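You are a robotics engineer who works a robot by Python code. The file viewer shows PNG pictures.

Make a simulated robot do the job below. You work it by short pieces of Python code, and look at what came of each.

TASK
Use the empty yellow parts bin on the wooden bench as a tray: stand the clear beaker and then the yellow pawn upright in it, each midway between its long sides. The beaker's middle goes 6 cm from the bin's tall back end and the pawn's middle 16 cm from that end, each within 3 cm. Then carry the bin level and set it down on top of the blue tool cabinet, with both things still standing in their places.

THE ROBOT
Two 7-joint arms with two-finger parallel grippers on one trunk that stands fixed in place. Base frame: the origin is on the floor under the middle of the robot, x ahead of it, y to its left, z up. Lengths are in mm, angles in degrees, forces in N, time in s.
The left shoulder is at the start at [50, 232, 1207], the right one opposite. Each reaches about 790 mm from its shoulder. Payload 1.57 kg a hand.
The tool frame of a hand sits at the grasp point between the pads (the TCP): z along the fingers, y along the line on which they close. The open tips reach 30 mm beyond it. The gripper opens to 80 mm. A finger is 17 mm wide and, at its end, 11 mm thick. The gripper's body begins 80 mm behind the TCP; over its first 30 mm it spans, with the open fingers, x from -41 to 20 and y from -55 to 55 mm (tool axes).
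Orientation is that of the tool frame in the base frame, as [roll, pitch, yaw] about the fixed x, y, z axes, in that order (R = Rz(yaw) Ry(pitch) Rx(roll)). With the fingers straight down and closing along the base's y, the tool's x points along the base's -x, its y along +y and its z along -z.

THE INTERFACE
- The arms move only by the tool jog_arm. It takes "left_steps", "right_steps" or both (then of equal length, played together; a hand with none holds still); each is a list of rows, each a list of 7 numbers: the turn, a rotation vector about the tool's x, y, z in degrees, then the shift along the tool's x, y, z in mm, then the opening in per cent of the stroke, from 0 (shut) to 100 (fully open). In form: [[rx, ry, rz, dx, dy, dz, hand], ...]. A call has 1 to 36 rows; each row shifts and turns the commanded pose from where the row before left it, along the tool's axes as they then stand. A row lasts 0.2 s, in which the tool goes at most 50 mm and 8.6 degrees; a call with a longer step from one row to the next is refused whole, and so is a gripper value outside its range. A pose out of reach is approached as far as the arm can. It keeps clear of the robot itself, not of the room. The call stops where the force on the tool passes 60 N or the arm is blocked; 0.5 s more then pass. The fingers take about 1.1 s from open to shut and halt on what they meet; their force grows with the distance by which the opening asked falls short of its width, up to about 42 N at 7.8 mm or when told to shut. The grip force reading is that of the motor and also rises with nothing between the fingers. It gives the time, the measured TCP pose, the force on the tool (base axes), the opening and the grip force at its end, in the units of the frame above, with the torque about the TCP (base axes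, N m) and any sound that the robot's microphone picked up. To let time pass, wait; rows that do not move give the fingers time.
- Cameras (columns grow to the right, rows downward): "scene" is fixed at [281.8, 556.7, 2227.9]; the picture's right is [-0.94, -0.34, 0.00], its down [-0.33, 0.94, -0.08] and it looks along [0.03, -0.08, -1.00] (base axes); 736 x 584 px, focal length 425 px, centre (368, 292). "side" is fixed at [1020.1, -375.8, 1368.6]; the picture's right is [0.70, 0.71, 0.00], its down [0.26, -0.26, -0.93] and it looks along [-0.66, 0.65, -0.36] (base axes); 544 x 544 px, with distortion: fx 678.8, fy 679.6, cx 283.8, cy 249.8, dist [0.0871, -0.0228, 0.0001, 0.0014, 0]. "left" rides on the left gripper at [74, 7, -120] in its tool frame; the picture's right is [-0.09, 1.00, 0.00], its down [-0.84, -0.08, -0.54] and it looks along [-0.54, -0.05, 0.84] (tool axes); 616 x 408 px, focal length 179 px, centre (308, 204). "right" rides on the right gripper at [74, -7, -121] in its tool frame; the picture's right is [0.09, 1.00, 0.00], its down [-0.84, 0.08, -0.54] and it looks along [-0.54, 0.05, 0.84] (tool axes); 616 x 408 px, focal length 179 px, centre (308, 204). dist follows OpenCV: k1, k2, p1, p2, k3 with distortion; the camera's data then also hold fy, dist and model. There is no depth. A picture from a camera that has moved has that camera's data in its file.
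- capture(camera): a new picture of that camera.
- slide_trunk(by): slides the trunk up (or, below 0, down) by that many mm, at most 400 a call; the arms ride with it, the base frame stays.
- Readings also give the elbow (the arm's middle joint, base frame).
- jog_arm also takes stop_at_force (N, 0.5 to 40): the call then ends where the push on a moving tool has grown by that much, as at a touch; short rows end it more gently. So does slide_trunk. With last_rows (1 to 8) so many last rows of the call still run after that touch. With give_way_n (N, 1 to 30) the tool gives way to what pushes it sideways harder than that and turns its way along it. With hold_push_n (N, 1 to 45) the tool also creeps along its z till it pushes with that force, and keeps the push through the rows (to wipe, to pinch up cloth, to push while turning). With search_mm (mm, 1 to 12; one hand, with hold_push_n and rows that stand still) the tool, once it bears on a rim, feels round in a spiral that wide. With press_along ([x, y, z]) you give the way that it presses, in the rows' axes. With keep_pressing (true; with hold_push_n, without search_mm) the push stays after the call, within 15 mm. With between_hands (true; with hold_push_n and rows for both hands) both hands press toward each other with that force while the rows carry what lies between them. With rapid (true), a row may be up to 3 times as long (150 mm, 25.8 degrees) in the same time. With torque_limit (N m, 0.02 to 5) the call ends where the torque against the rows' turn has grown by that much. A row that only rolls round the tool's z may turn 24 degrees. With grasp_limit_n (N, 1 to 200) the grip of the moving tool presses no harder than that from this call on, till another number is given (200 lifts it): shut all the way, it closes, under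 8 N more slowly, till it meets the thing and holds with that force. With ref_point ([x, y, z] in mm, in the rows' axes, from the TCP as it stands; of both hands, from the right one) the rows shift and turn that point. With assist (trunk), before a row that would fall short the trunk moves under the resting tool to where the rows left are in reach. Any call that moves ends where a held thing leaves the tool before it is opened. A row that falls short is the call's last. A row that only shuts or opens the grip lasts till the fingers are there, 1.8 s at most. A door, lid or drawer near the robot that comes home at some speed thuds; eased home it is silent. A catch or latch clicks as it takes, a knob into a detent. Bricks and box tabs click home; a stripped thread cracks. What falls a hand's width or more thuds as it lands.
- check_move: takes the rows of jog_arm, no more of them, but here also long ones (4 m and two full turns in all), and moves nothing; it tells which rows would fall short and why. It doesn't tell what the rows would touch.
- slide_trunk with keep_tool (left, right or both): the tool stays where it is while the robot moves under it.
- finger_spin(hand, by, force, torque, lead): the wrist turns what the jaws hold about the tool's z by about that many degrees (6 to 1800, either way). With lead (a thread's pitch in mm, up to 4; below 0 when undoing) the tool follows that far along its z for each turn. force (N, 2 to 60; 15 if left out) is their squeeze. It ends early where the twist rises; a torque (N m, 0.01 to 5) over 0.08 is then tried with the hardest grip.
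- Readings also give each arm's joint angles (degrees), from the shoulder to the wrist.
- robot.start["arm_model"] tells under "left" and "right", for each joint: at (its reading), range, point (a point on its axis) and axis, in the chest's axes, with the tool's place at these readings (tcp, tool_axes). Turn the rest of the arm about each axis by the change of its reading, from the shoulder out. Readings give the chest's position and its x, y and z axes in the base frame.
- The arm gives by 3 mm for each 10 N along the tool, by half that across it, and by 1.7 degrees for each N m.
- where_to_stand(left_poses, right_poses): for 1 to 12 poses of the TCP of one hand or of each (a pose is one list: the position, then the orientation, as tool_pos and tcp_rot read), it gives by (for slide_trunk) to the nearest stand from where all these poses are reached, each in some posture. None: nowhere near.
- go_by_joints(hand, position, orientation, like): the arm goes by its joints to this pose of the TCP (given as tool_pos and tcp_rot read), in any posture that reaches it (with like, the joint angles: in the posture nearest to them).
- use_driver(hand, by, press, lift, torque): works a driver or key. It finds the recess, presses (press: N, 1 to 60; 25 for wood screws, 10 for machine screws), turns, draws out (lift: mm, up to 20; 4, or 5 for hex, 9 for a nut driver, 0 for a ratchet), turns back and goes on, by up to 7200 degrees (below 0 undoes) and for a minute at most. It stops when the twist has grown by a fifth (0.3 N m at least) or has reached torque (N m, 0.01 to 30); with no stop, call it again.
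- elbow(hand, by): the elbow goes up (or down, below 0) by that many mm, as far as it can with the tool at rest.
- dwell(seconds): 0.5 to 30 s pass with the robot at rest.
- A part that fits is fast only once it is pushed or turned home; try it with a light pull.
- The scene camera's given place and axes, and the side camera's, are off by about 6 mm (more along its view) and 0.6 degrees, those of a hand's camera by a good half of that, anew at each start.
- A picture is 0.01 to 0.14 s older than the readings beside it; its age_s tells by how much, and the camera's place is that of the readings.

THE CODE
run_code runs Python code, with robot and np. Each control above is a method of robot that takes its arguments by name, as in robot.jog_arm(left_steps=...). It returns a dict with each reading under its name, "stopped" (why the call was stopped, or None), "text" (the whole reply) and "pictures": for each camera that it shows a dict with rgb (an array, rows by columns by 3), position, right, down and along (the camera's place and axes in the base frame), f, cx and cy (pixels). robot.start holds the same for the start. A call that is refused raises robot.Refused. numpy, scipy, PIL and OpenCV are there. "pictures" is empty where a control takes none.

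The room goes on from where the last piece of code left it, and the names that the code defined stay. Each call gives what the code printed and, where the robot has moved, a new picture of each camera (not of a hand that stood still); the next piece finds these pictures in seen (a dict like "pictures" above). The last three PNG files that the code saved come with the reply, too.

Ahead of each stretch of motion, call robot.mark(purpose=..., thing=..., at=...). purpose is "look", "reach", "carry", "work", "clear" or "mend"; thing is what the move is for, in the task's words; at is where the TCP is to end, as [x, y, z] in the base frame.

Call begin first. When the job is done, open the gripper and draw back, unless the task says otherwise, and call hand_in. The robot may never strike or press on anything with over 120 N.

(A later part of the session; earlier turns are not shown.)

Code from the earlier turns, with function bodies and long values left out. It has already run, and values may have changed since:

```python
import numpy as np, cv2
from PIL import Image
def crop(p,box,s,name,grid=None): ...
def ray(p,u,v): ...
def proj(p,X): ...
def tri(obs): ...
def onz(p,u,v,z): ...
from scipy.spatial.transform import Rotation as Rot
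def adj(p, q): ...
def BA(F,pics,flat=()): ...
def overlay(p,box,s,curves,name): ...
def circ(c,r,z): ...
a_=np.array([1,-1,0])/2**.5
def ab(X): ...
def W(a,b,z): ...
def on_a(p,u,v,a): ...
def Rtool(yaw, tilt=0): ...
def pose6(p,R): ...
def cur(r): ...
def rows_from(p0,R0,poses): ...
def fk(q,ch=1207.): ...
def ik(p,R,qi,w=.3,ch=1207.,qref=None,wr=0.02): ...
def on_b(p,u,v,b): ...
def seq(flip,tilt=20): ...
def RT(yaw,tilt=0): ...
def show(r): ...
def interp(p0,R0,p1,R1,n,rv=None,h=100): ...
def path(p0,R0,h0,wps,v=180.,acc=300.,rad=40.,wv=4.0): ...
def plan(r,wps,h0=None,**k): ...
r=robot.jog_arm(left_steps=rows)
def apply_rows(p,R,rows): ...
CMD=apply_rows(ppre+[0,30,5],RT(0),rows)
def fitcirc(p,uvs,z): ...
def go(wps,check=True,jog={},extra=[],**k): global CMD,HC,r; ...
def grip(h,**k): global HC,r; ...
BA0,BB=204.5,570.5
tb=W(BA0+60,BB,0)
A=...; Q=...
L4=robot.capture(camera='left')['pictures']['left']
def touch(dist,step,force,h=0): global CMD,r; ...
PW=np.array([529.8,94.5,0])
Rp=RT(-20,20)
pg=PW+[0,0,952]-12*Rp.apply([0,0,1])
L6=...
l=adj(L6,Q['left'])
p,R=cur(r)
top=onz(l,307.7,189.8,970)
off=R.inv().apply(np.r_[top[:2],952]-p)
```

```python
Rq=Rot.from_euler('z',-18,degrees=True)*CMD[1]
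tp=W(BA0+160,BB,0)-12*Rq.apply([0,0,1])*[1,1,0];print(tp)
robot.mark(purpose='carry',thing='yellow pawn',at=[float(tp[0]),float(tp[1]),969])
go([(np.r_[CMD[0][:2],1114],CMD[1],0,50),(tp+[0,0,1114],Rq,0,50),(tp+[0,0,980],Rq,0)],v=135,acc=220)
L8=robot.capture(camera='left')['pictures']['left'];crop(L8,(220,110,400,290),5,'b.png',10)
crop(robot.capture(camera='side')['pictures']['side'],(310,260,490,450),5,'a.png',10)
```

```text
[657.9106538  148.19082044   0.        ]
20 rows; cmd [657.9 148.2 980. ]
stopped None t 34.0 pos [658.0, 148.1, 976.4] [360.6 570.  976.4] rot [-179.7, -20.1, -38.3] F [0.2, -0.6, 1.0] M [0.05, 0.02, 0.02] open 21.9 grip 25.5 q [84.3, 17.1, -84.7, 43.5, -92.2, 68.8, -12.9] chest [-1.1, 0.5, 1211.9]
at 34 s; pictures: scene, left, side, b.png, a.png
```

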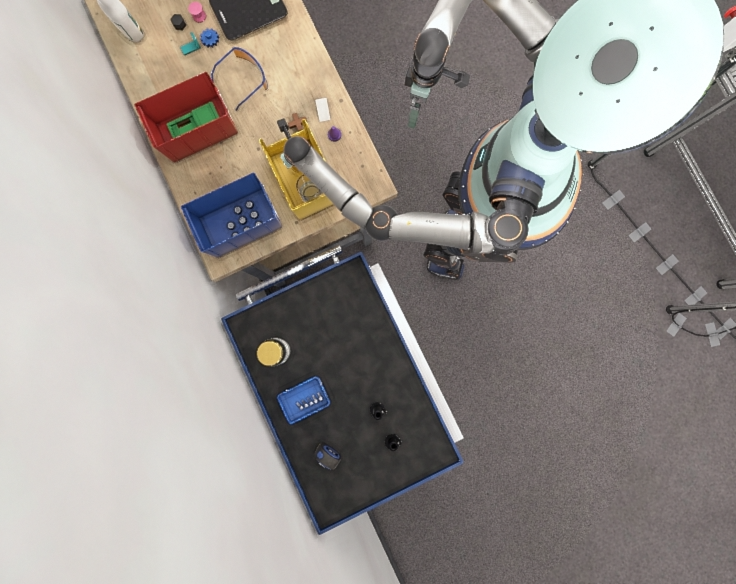

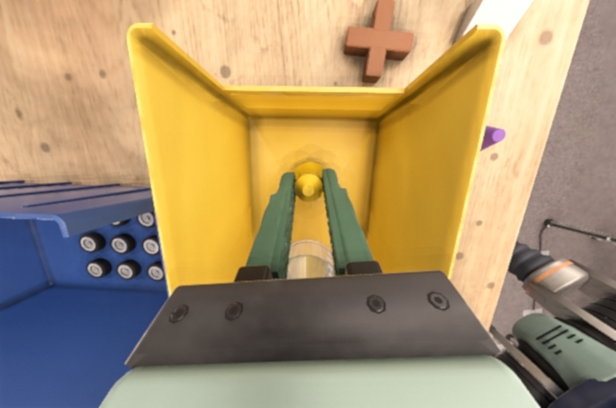

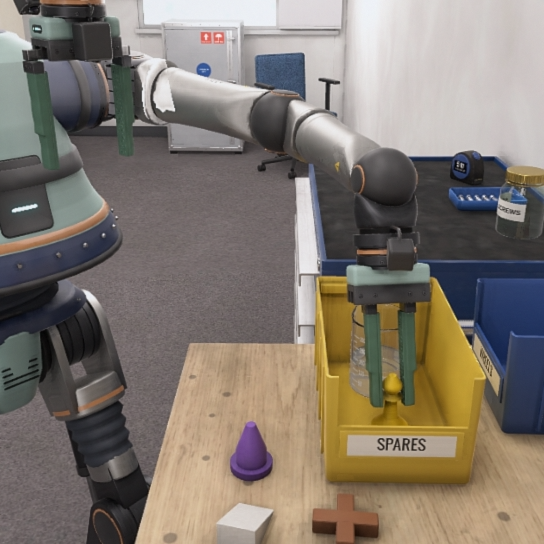

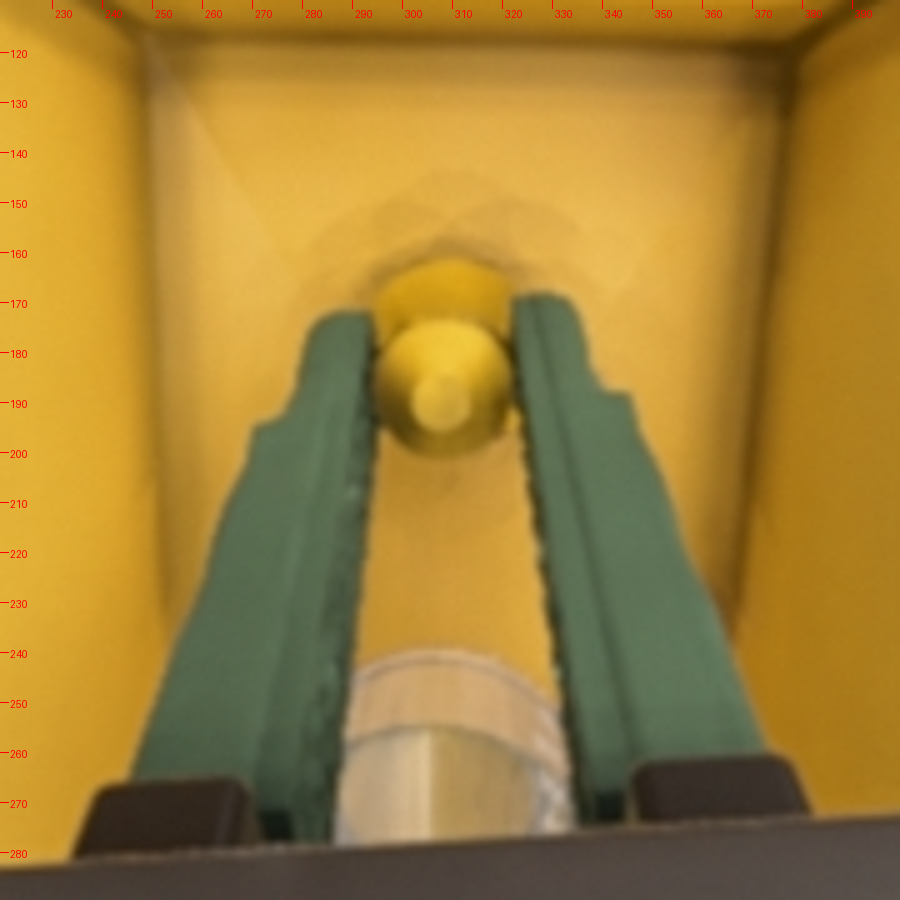

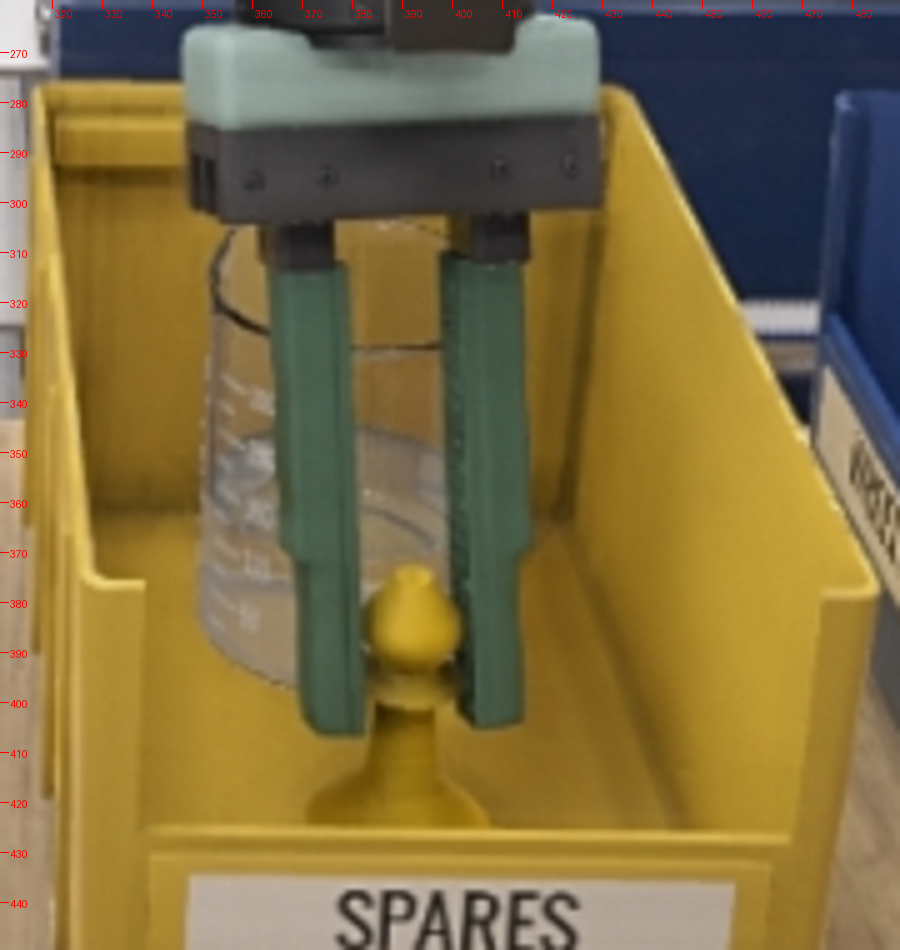

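```python
robot.mark(purpose='carry',thing='yellow pawn',at=[float(tp[0]),float(tp[1]),969])
touch(16,2,2.0)
L9=robot.capture(camera='left')['pictures']['left'];crop(L9,(220,110,400,290),5,'b.png',10)
```

```text
stopped stopped in row 8 (left hand): the force on the tool changed by as much as was asked; the commanded pose now lies on the row's line, as far along as the tool got t 36.2 pos [659.0, 147.7, 966.0] [361.5 570.4 966. ] rot [-179.7, -20.1, -38.3] F [-0.1, -0.3, 0.3] M [-0.03, 0.04, 0.02] open 21.9 grip 25.5 q [83.2, 16.8, -84.9, 42.8, -92.4, 67.7, -13.4] chest [-1.2, 0.5, 1211.8]
at 36 s; pictures: scene, left, side, b.png
```

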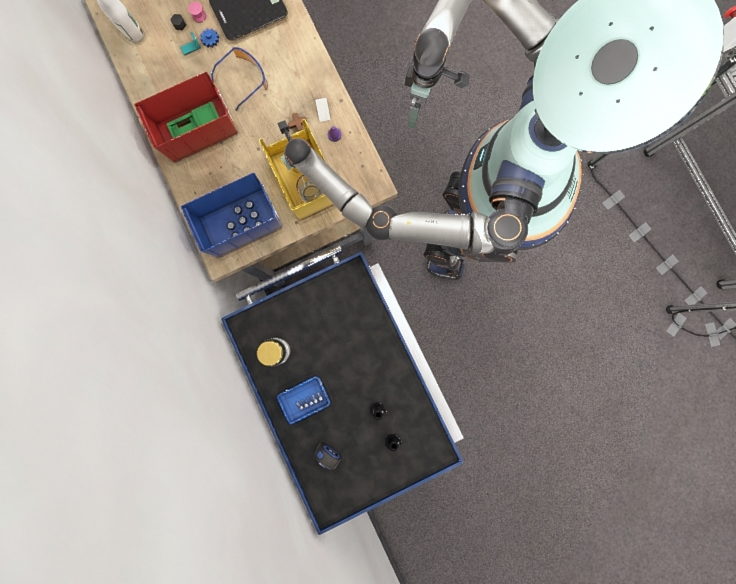

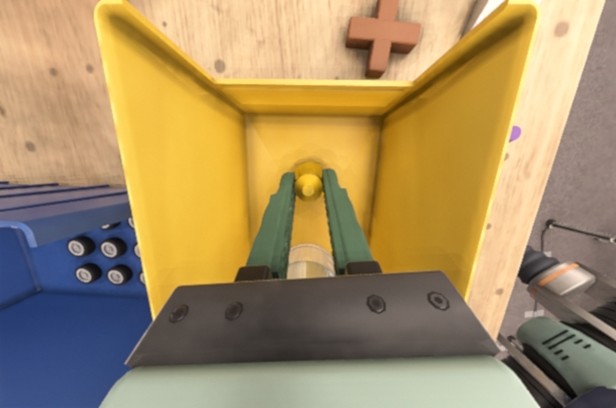

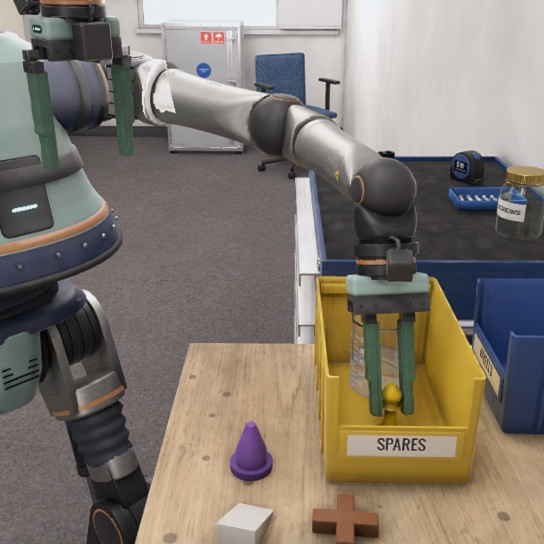

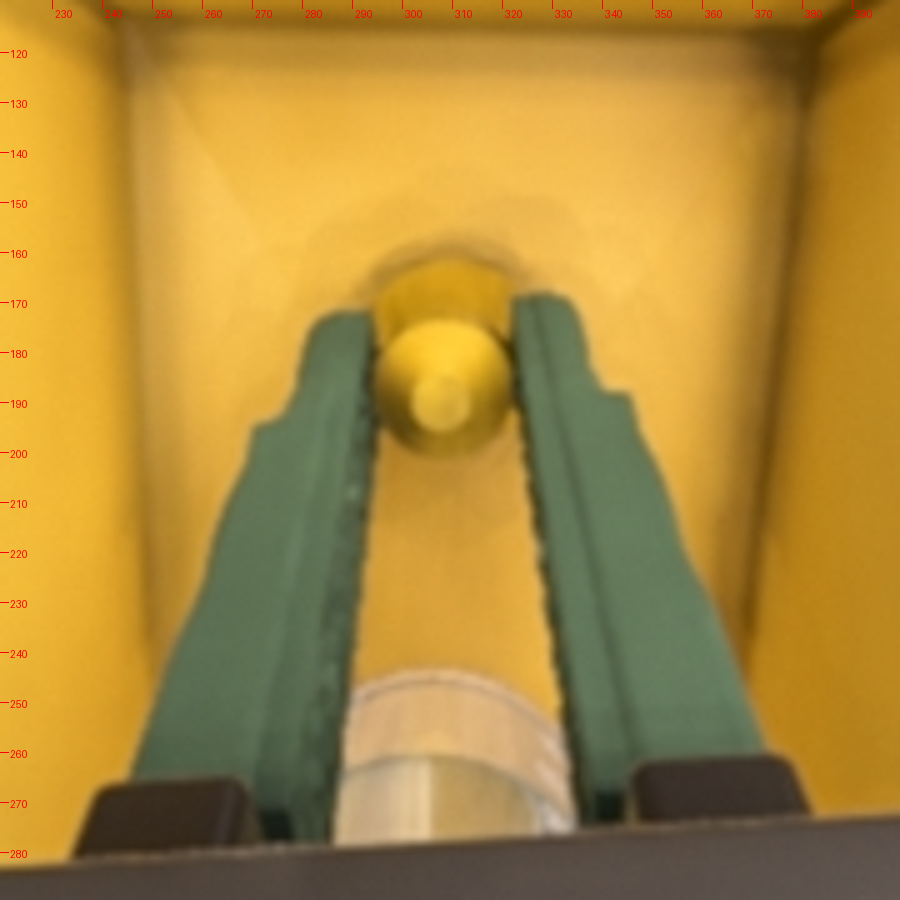

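```python
crop(L6,(110,0,310,370),3,'a.png',10);crop(L9,(420,0,580,340),3,'b.png',10)
l6=adj(L6,Q['left']);l9=adj(L9,Q['left']);l2=A['L2'];l4=adj(L4,Q['left'])
def prof(p,a,z=1026.3):
    bs=np.arange(490,508,.5);uv=proj(p,np.array([W(a,b,z) for b in bs]))
    g=cv2.remap(p['rgb'].astype(np.float32),uv[:,0].astype(np.float32)[None],uv[:,1].astype(np.float32)[None],cv2.INTER_LINEAR)[0]
    return dict(zip(bs[::2],g[::2,1].round().astype(int)))
for nm,l,as_ in [('L6',l6,(250,290,330)),('L9',l9,(300,340,400)),('L4',l4,(230,270))]:
    for a in as_: print(nm,a,' '.join(f'{k:.0f}:{v}' for k,v in prof(l,a).items()))
print('ribs',[on_b(l6,*uv,496) for uv in [(207,90),(268,132),(182,218),(252,188)]])
```

```text
L6 250 490:129 491:129 492:129 493:129 494:130 495:136 496:187 497:208 498:214 499:146 500:144 501:145 502:147 503:149 504:151 505:153 506:153 507:157
L6 290 490:139 491:138 492:140 493:140 494:140 495:151 496:194 497:204 498:195 499:164 500:166 501:156 502:146 503:155 504:162 505:150 506:127 507:134
L6 330 490:160 491:162 492:161 493:162 494:163 495:183 496:215 497:220 498:208 499:202 500:202 501:202 502:203 503:202 504:201 505:200 506:202 507:200
L9 300 490:87 491:88 492:88 493:89 494:89 495:88 496:89 497:88 498:89 499:90 500:89 501:90 502:89 503:90 504:90 505:90 506:91 507:91
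L9 340 490:213 491:216 492:218 493:235 494:176 495:152 496:142 497:141 498:132 499:121 500:118 501:118 502:117 503:119 504:117 505:117 506:120 507:101
L9 400 490:166 491:137 492:136 493:179 494:233 495:181 496:170 497:165 498:160 499:151 500:146 501:145 502:144 503:145 504:142 505:143 506:142 507:144
L4 230 490:151 491:151 492:153 493:151 494:150 495:152 496:152 497:203 498:210 499:218 500:125 501:135 502:142 503:143 504:154 505:155 506:156 507:157
L4 270 490:159 491:158 492:0 493:0 494:0 495:0 496:0 497:0 498:0 499:0 500:0 501:0 502:0 503:0 504:0 505:0 506:0 507:0
ribs [array([ 340.3,  496. , 1012. ]), array([339.3, 496. , 906.2]), array([ 279.5,  496. , 1011.9]), array([279.4, 496. , 906.5])]
at 36 s; pictures: a.png, b.png
```

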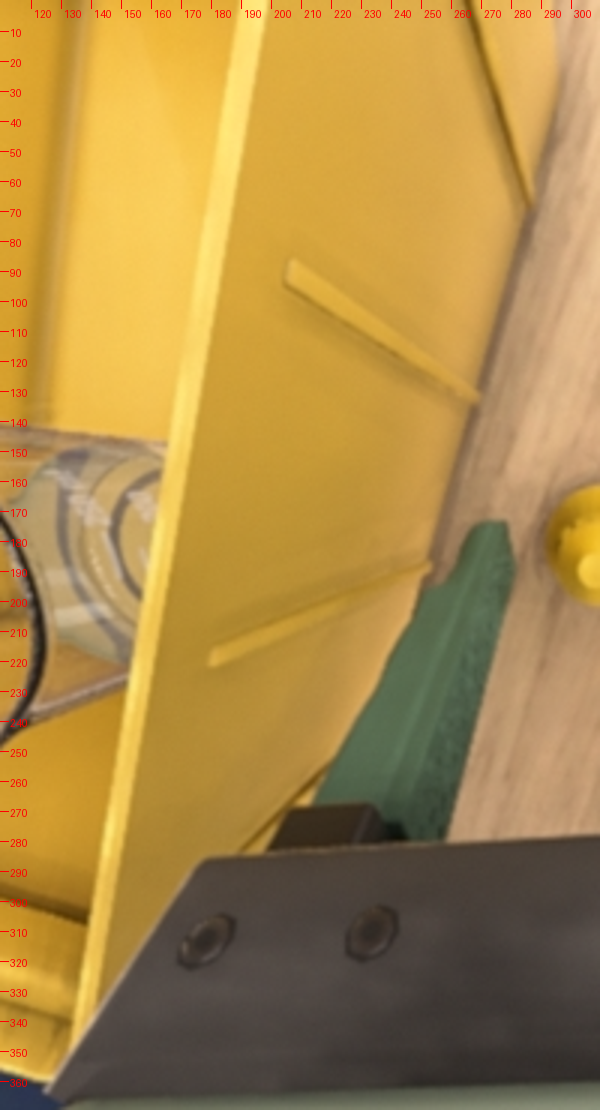

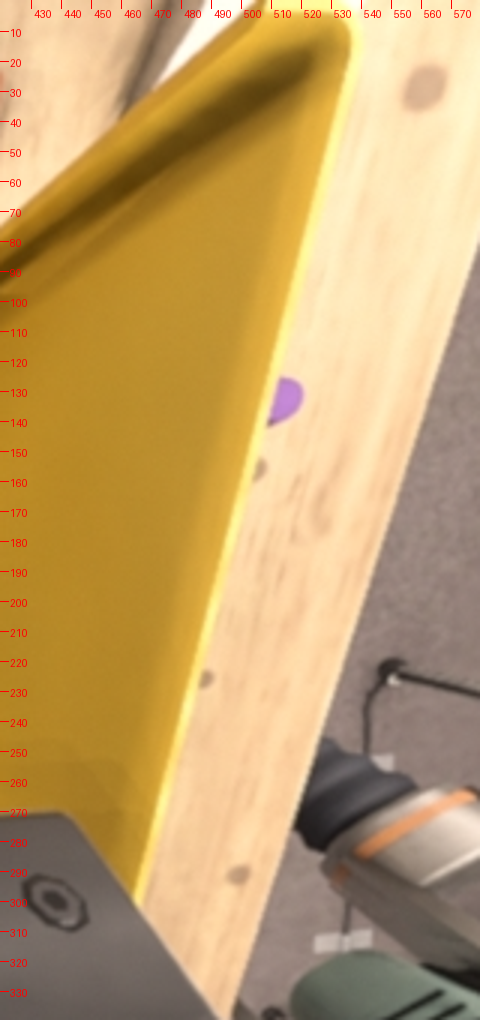

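```python
robot.mark(purpose='clear',thing='yellow pawn',at=[float(CMD[0][0]),float(CMD[0][1]),1085])
grip(55)
gb=W(295,496,985)
if r['left_opening']>40:
    robot.mark(purpose='reach',thing='yellow parts bin',at=[float(x) for x in gb])
    up=np.r_[CMD[0][:2],1085]+W(-14,0,0)
    go([(up,CMD[1],55,45),(np.r_[gb[:2],1090],RT(-45),38,30),(gb,RT(-45),38)],v=125,acc=250)
    crop(robot.capture(camera='side')['pictures']['side'],(270,220,490,450),4,'a.png',10)
    L10=robot.capture(camera='left')['pictures']['left'];crop(L10,(200,0,420,290),4,'b.png',10)
```

```text
stopped None t 37.0 pos [658.9, 147.7, 965.9] [361.5 570.4 965.9] rot [-179.7, -20.1, -38.3] F [0.0, -0.3, -0.8] M [-0.01, -0.03, 0.03] open 43.7 grip 0.0 q [83.2, 16.8, -84.9, 42.8, -92.4, 67.7, -13.3] chest [-1.1, 0.5, 1211.9]
17 rows; cmd [559.3 142.1 985. ]
stopped None t 40.9 pos [557.9, 141.5, 986.6] [294.4 494.6 986.6] rot [-180.0, -0.1, -45.2] F [-0.3, -0.4, -0.1] M [0.01, -0.01, -0.02] open 30.5 grip 0.0 q [88.2, 20.5, -89.7, 62.4, -91.4, 88.8, -3.3] chest [-1.1, 0.5, 1211.9]
at 41 s; pictures: scene, left, side, a.png, b.png
```

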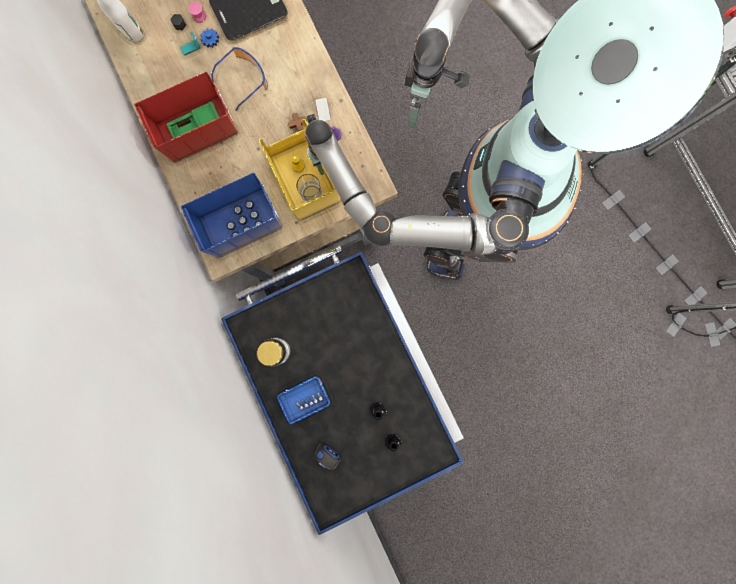

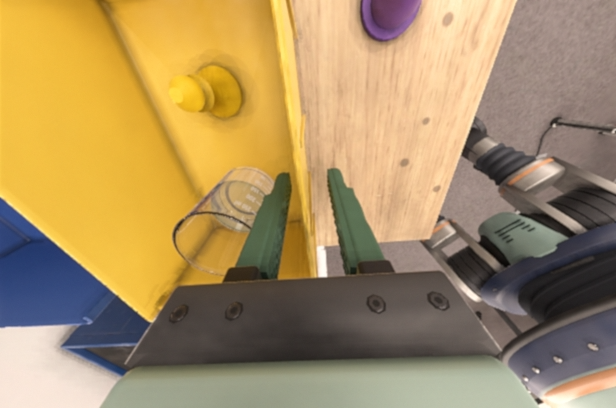

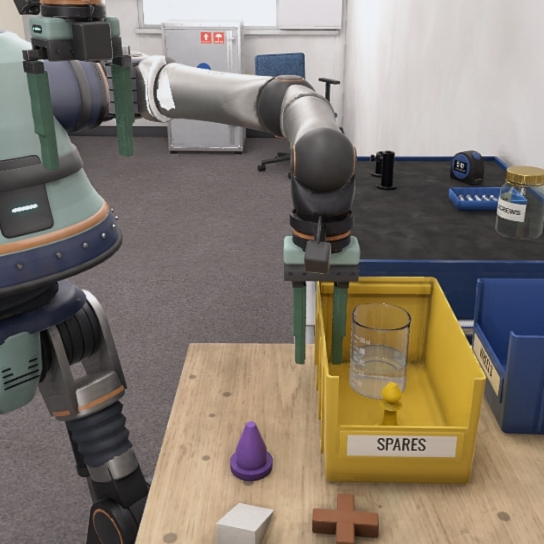

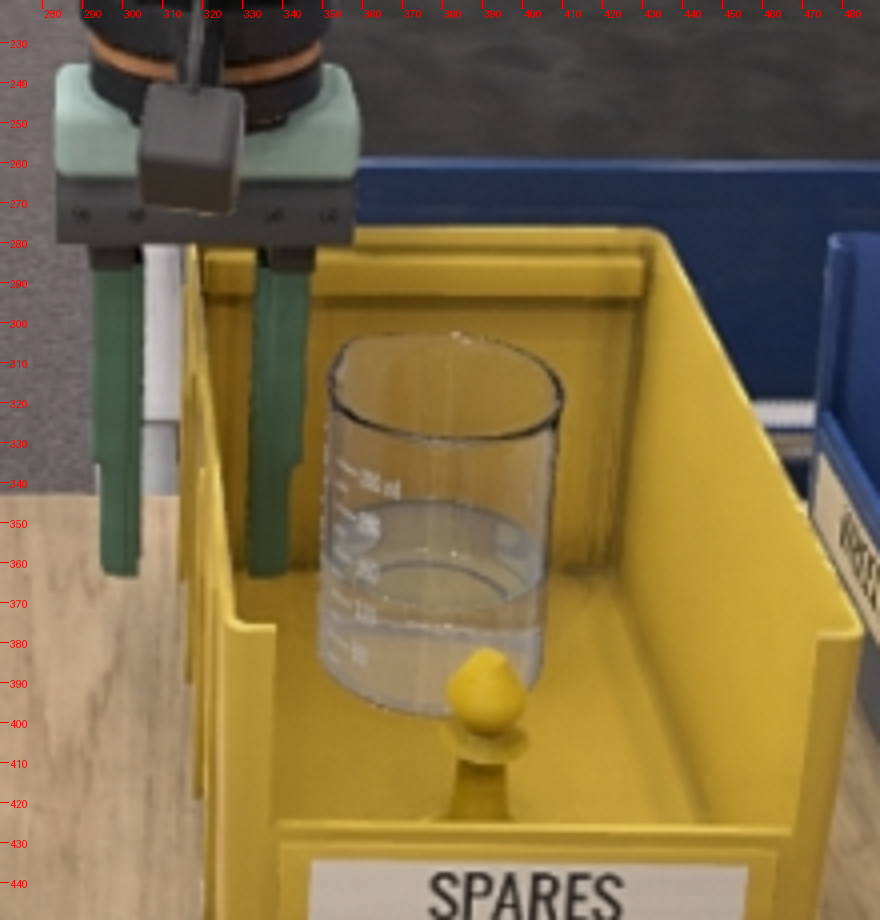

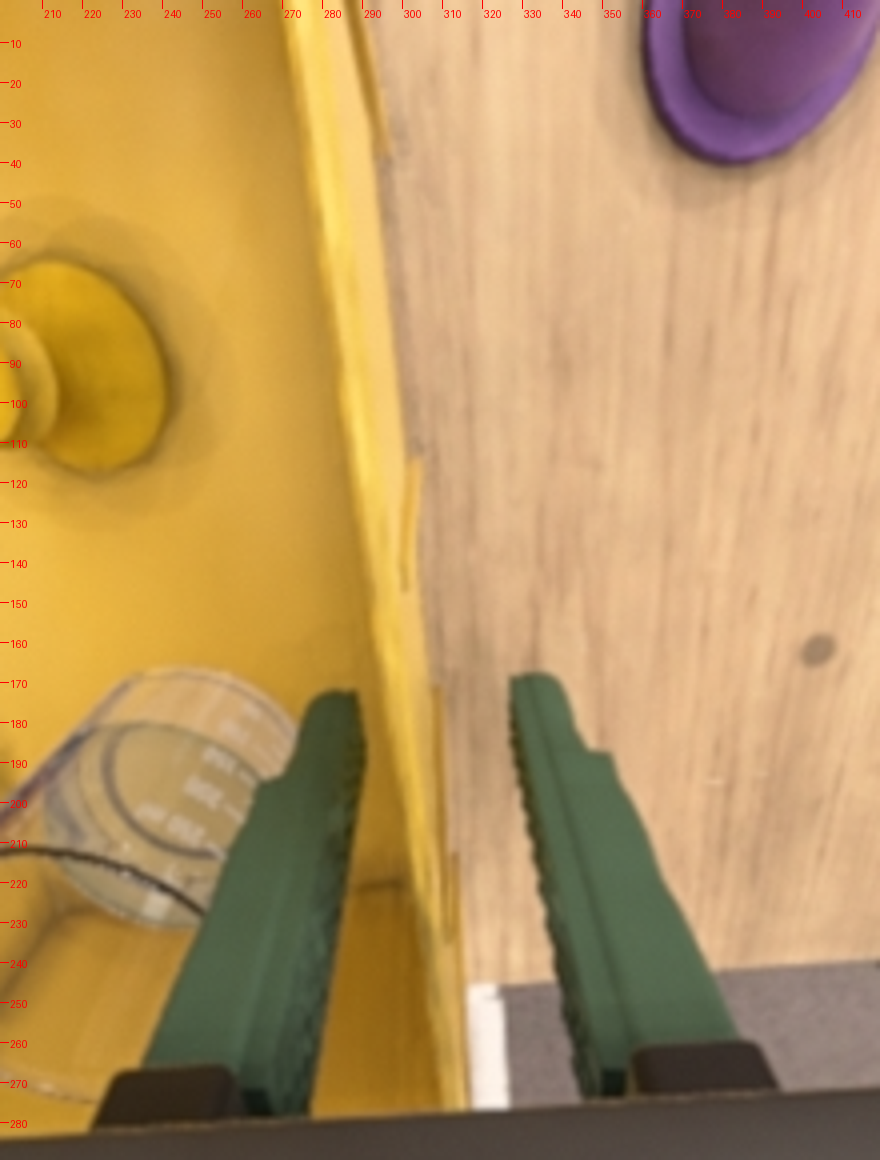

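```python
l10=adj(L10,Q['left']);p,R=cur(r);sc10=adj(seen['scene'],Q['scene']);sd10=adj(seen['side'],Q['side'])
for uv in [(276,10),(282.5,60),(288,100),(296,165),(303,210),(309.5,260)]:
    P=onz(l10,*uv,1028);print(uv,ab(P),R.inv().apply(P-p).round(1))
# finger inner faces at rim height
for sg in (1,-1): print(proj(l10,p+R.apply([8.5,sg*15.2,-41])).round(1),proj(l10,p+R.apply([8.5,sg*15.2,28])).round(1))
print('pawn head',ab(tri([(l10,186,93),(sd10,391,393)])[0]))
print('beaker',fitcirc(sd10,[(352,317),(410,318.5),(382,328.8),(385,303.3),(362,325),(402,325.5),(402,308.5)],1001))
crop(seen['scene'],(245,100,365,230),8,'a.png',10)
for tgt in [(-175,575),(-170,590),(-185,560)]:
    ps=path(CMD[0],CMD[1],0,[(np.r_[CMD[0][:2],1095],CMD[1],0,60),(W(*tgt,1095),CMD[1],0,30),(W(*tgt,1060),CMD[1],0)],v=115,acc=150)
    print(tgt,len(ps),robot.check_move(left_steps=rows_from(*CMD,ps))['text'])
```

```text
(276, 10) [ 384.8  497.5 1028. ] [ 90.4  -3.3 -41.2]
(282.5, 60) [ 373.2  497.7 1028. ] [ 78.8  -3.4 -41.3]
(288, 100) [ 361.7  497.6 1028. ] [ 67.3  -3.3 -41.3]
(296, 165) [ 336.6  497.9 1028. ] [ 42.2  -3.5 -41.3]
(303, 210) [ 312.   497.5 1028. ] [ 17.6  -3.  -41.4]
(309.5, 260) [ 272.8  497.7 1028. ] [-21.6  -3.  -41.4]
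[338.2 220.8] [327.1 170.6]
[282.9 224.7] [292.2 173.5]
pawn head [369.1 570.5 964. ]
beaker (array([588.4, 218.7,  34.4]), array([-0.2,  0.7, -0.1, -0.1,  0.5, -0.6, -0.1]))
(-175, 575) 32 every row is in reach
(-170, 590) 32 every row is in reach
(-185, 560) 32 every row is in reach
at 41 s; pictures: scene, side, a.png
```

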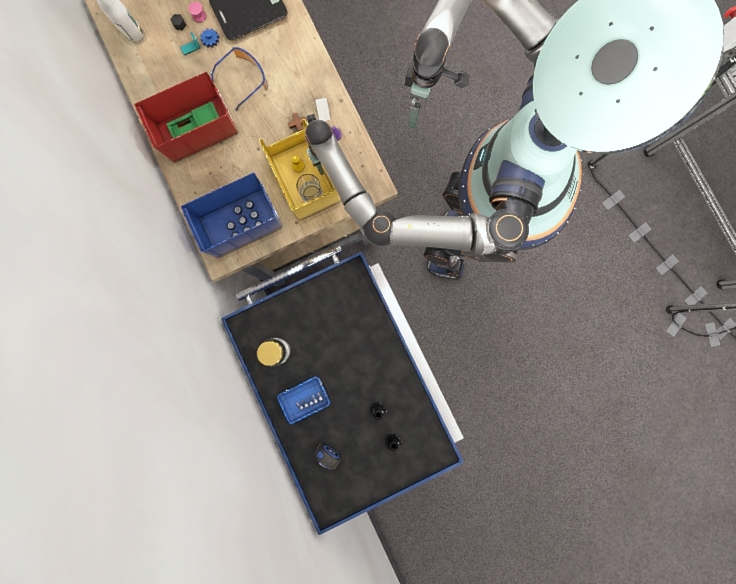

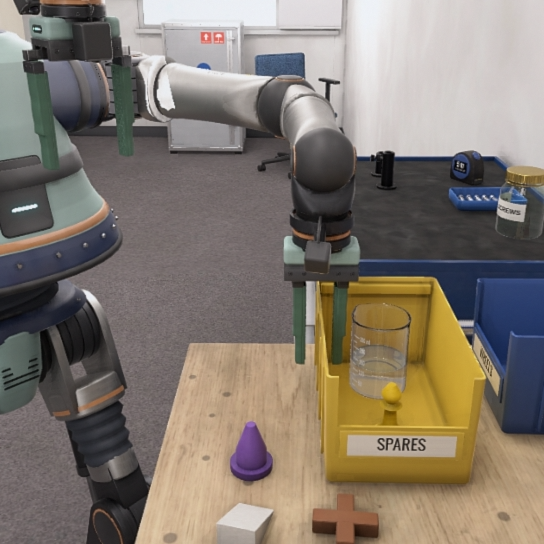

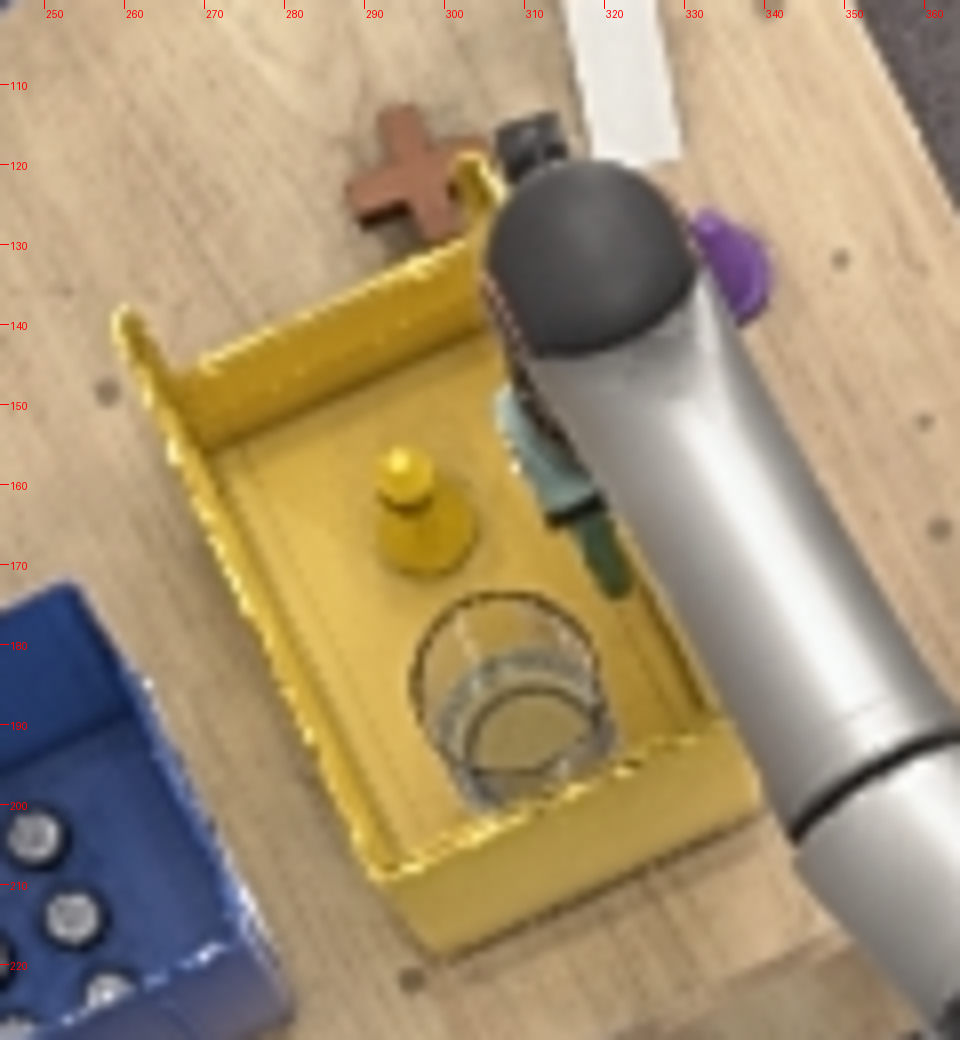

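```python
robot.mark(purpose='reach',thing='yellow parts bin',at=[float(x) for x in CMD[0]+W(0,2.6,0)])
d=CMD[1].inv().apply(W(0,1.3,0))
rows=[[0,0,0,*map(float,d),28],[0,0,0,*map(float,d),18],[0,0,0,0,0,0,0],[0,0,0,0,0,0,0]]
r=robot.jog_arm(left_steps=rows,grasp_limit_n=200);CMD=apply_rows(*CMD,rows);HC=0;show(r)
L11=robot.capture(camera='left')['pictures']['left'];sd11=robot.capture(camera='side')['pictures']['side'];r11=r
if r['stopped'] is None and r['left_opening']<8 and r['left_finger_force']>30:
    robot.mark(purpose='carry',thing='yellow parts bin',at=[float(x) for x in W(-175,575,1050)])
    go([(CMD[0]+[0,0,20],CMD[1],0)],v=30,acc=80,extra=[[0]*7]*2,check=False);print(r.get('left_mean force'))
    L12=robot.capture(camera='left')['pictures']['left'];sd12=robot.capture(camera='side')['pictures']['side']
    crop(sd12,(270,220,510,500),4,'a.png',10)
    Image.fromarray(np.concatenate([L11['rgb'],L12['rgb']],0)).resize((924,1224)).save('b.png')
```

```text
stopped None t 41.9 pos [558.9, 144.8, 986.6] [292.8 497.6 986.6] rot [-179.0, 0.0, -44.9] F [-1.2, 0.2, 1.6] M [0.41, -0.37, 0.05] open 2.8 grip 41.7 q [88.3, 20.8, -90.1, 62.9, -92.1, 88.5, -2.9] chest [-1.4, 0.4, 1211.9]
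9 rows; cmd [ 561.2  144.  1005. ]
stopped None t 43.8 pos [558.6, 144.3, 1005.4] [ 293.   497.  1005.4] rot [179.6, 0.0, -45.0] F [0.0, 0.6, -6.0] M [-0.3, 0.3, -0.02] open 2.8 grip 41.7 q [89.9, 20.8, -88.9, 61.9, -90.2, 91.0, -3.9] chest [-0.5, 0.7, 1211.9]
[-0.24, -0.03, -5.31]
at 44 s; pictures: scene, left, side, a.png, b.png
```

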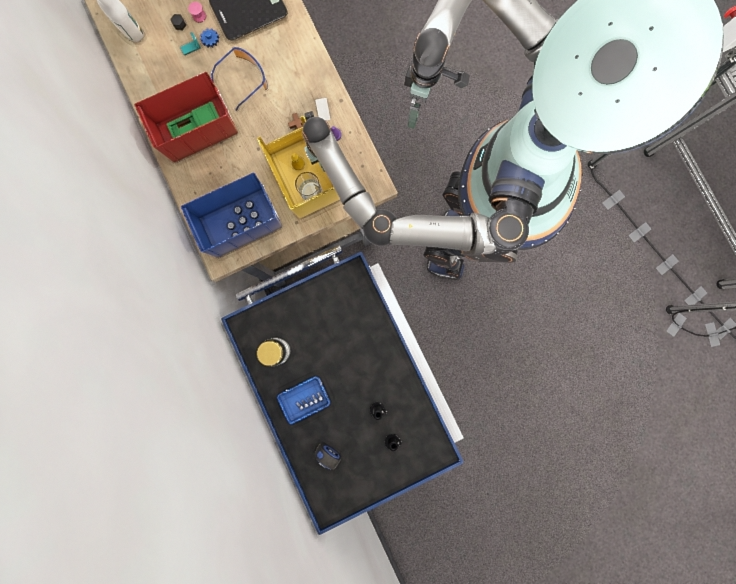

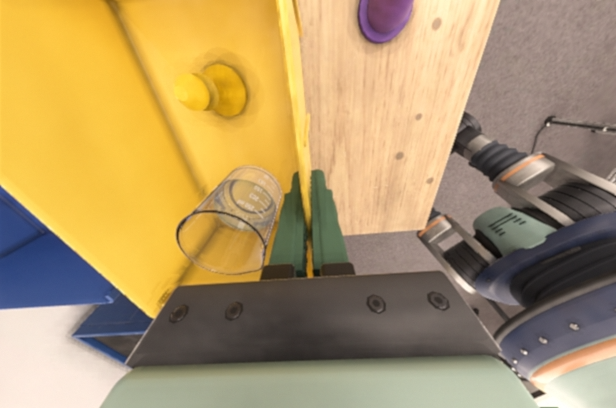

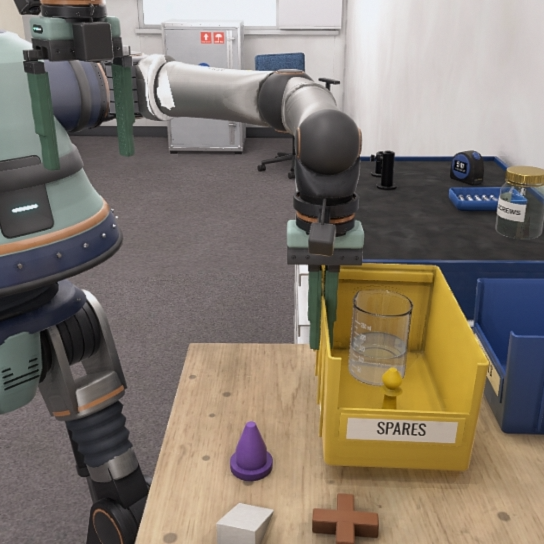

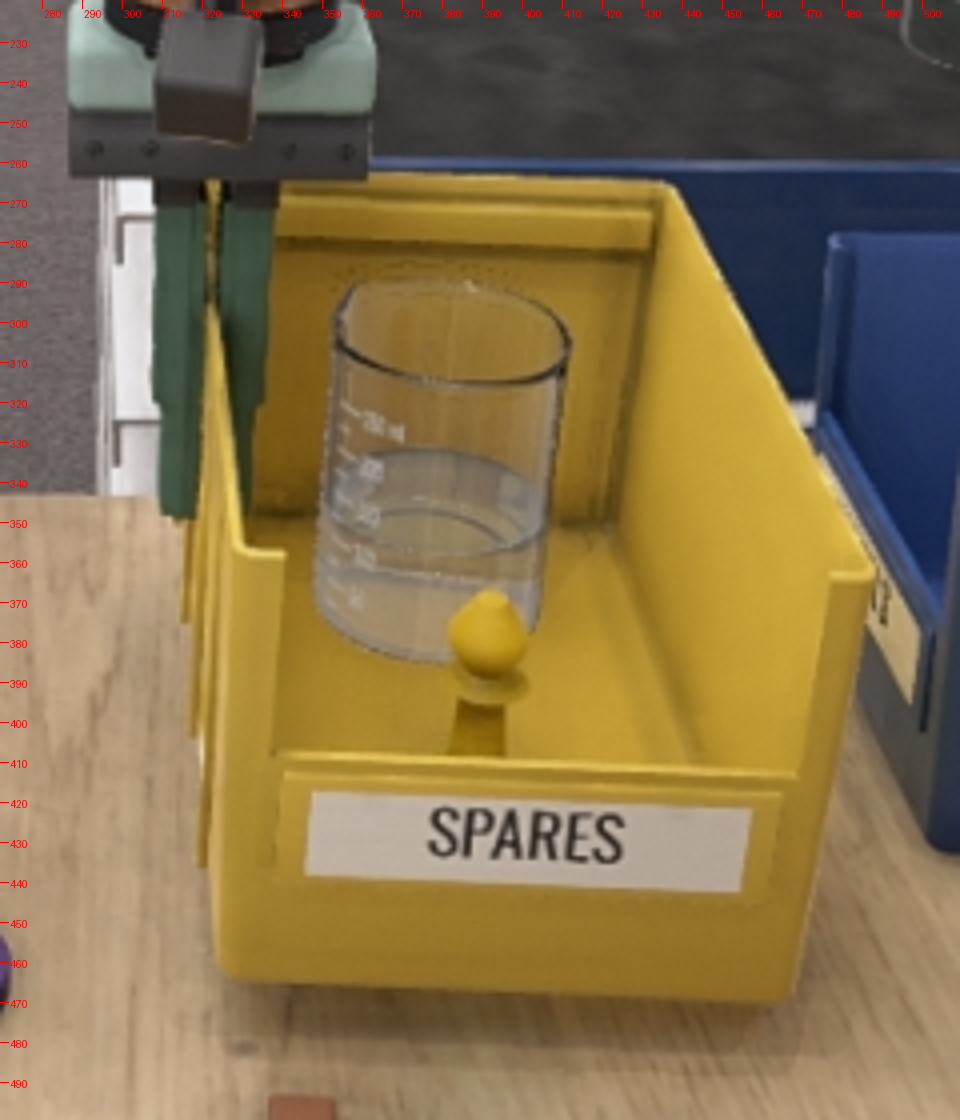

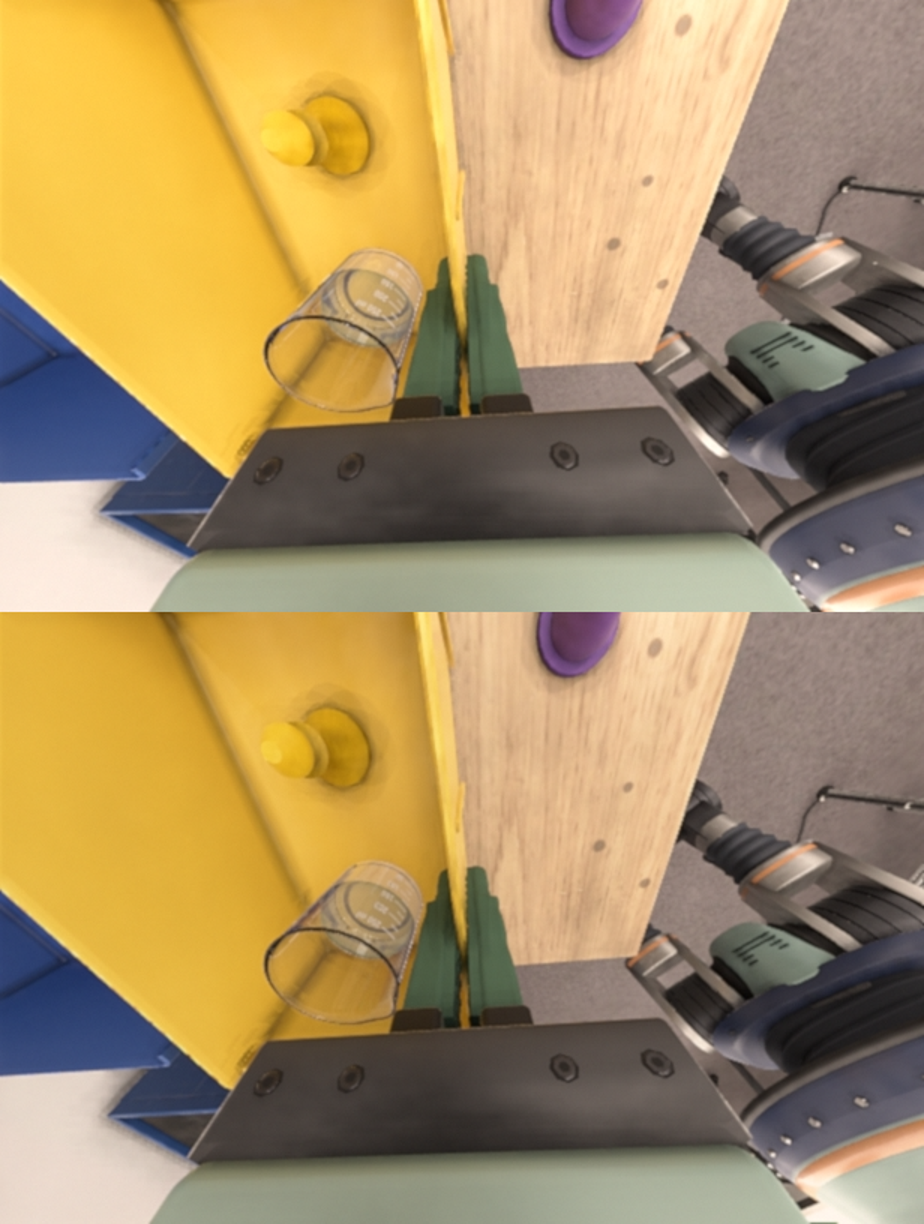

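```python
Rl=Rot.from_rotvec(a_*1.5,degrees=True)*CMD[1]
tc=W(-182,572,1062)
robot.mark(purpose='carry',thing='yellow parts bin',at=[float(x) for x in W(-182,572,1050)])
go([(np.r_[CMD[0][:2],1098],Rl,0,65),(W(60,508,1098),Rl,0,110),(np.r_[tc[:2],1098],Rl,0,30),(tc,Rl,0)],v=110,acc=140)
L13=robot.capture(camera='left')['pictures']['left'];sd13=robot.capture(camera='side')['pictures']['side']
crop(sd13,(310,90,530,290),5,'a.png',10)
```

```text
33 rows; cmd [ 275.8  533.2 1062. ]
stopped None t 50.6 pos [274.6, 533.2, 1062.4] [-182.9  571.2 1062.4] rot [-178.6, 0.1, -45.2] F [-0.2, 0.9, -5.7] M [-0.29, 0.28, 0.03] open 2.8 grip 41.8 q [93.9, 104.7, -80.2, 107.1, -88.0, 102.2, -42.7] chest [-0.1, 0.8, 1207.4]
at 51 s; pictures: scene, left, side, a.png
```

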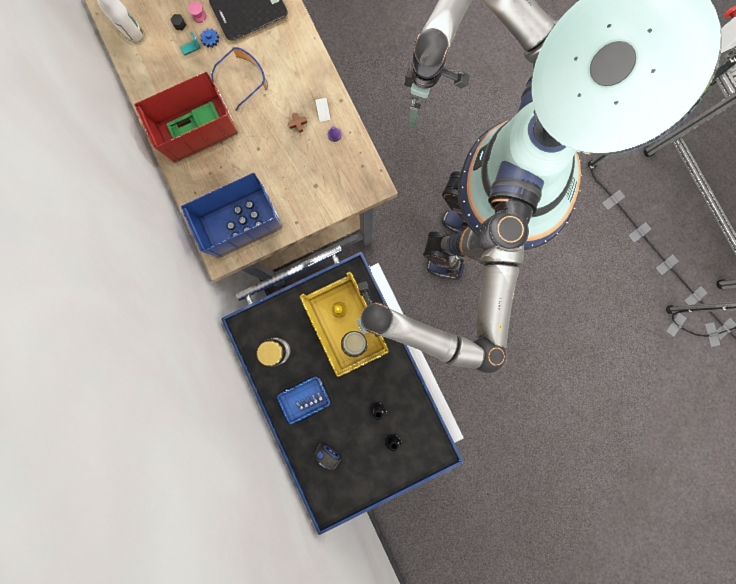

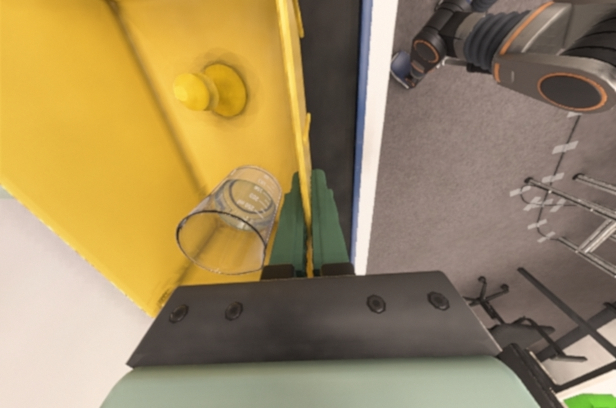

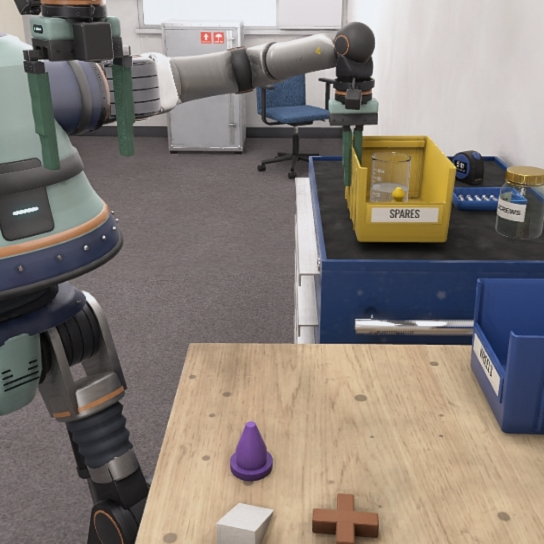

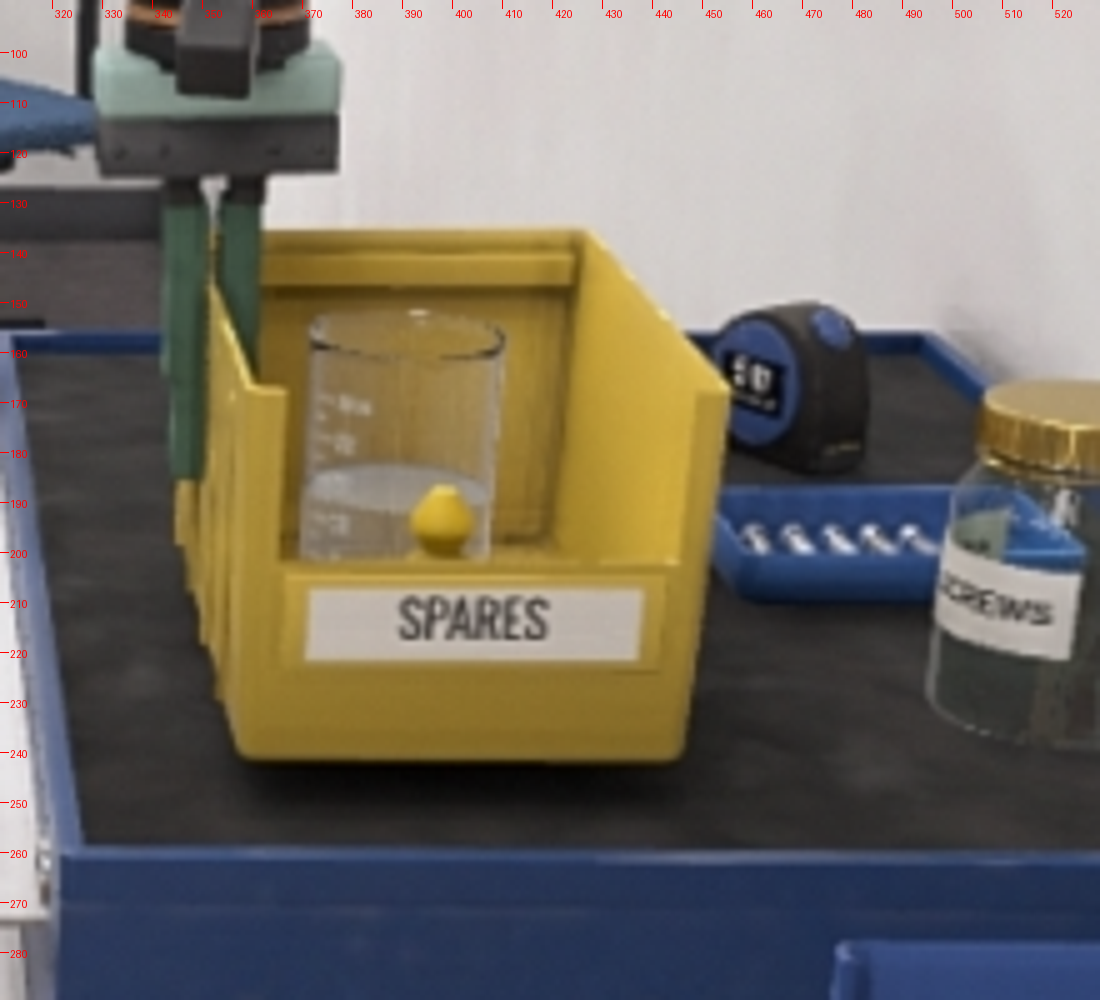

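```python
robot.mark(purpose='carry',thing='yellow parts bin',at=[float(x) for x in W(-182,572,1047)])
touch(26,2,5.0);print(r['text'])
sd14=robot.capture(camera='side')['pictures']['side']
crop(sd14,(310,90,530,290),5,'a.png',10)
```

```text
stopped stopped in row 11 (left hand): the force on the tool changed by as much as was asked; the commanded pose now lies on the row's line, as far along as the tool got t 53.4 pos [275.1, 532.6, 1045.9] [-182.1  571.1 1045.9] rot [-178.6, 0.0, -45.2] F [-0.3, -0.6, -3.8] M [-0.3, 0.27, -0.01] open 2.8 grip 41.9 q [92.2, 105.5, -82.3, 107.8, -88.5, 98.5, -42.8] chest [-0.1, 0.6, 1207.3]
time_s: 53.4
left_tool_pos: [275.1, 532.6, 1045.9]
left_tcp_rot: [-178.6, 0.0, -45.2]
left_contact_force: [-0.3, -0.6, -3.8]
left_moment: [-0.3, 0.27, -0.01]
left_opening: 2.8
left_finger_force: 41.9
left_joint angles: [92.2, 105.5, -82.3, 107.8, -88.5, 98.5, -42.8]
left_elbow: [-9.8, 519.5, 1209.2]
right_tool_pos: [348.0, -7.0, 1212.6]
right_tcp_rot: [-180.0, -0.1, -179.9]
right_contact_force: [-0.4, 0.1, 0.3]
right_moment: [0.01, 0.0, 0.03]
right_opening: 80.0
right_finger_force: 0.0
right_joint angles: [115.9, 12.8, -78.0, 92.4, -63.0, 105.2, -94.0]
right_elbow: [310.3, -278.4, 1338.8]
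left joints allow a turn about the tool's z of: [130.0, -210.0]
trunk travel left (down, up): [-376.0, 67.0]
chest position: [-0.1, 0.6, 1207.3]
chest axes: [[1.0, 0.0, -0.0003], [0.0, 1.0, -0.0004], [0.0003, 0.0004, 1.0]]
stopped in row 11 (left hand): the force on the tool changed by as much as was asked; the commanded pose now lies on the row's line, as far along as the tool got
at 53 s; pictures: scene, left, side, a.png
```

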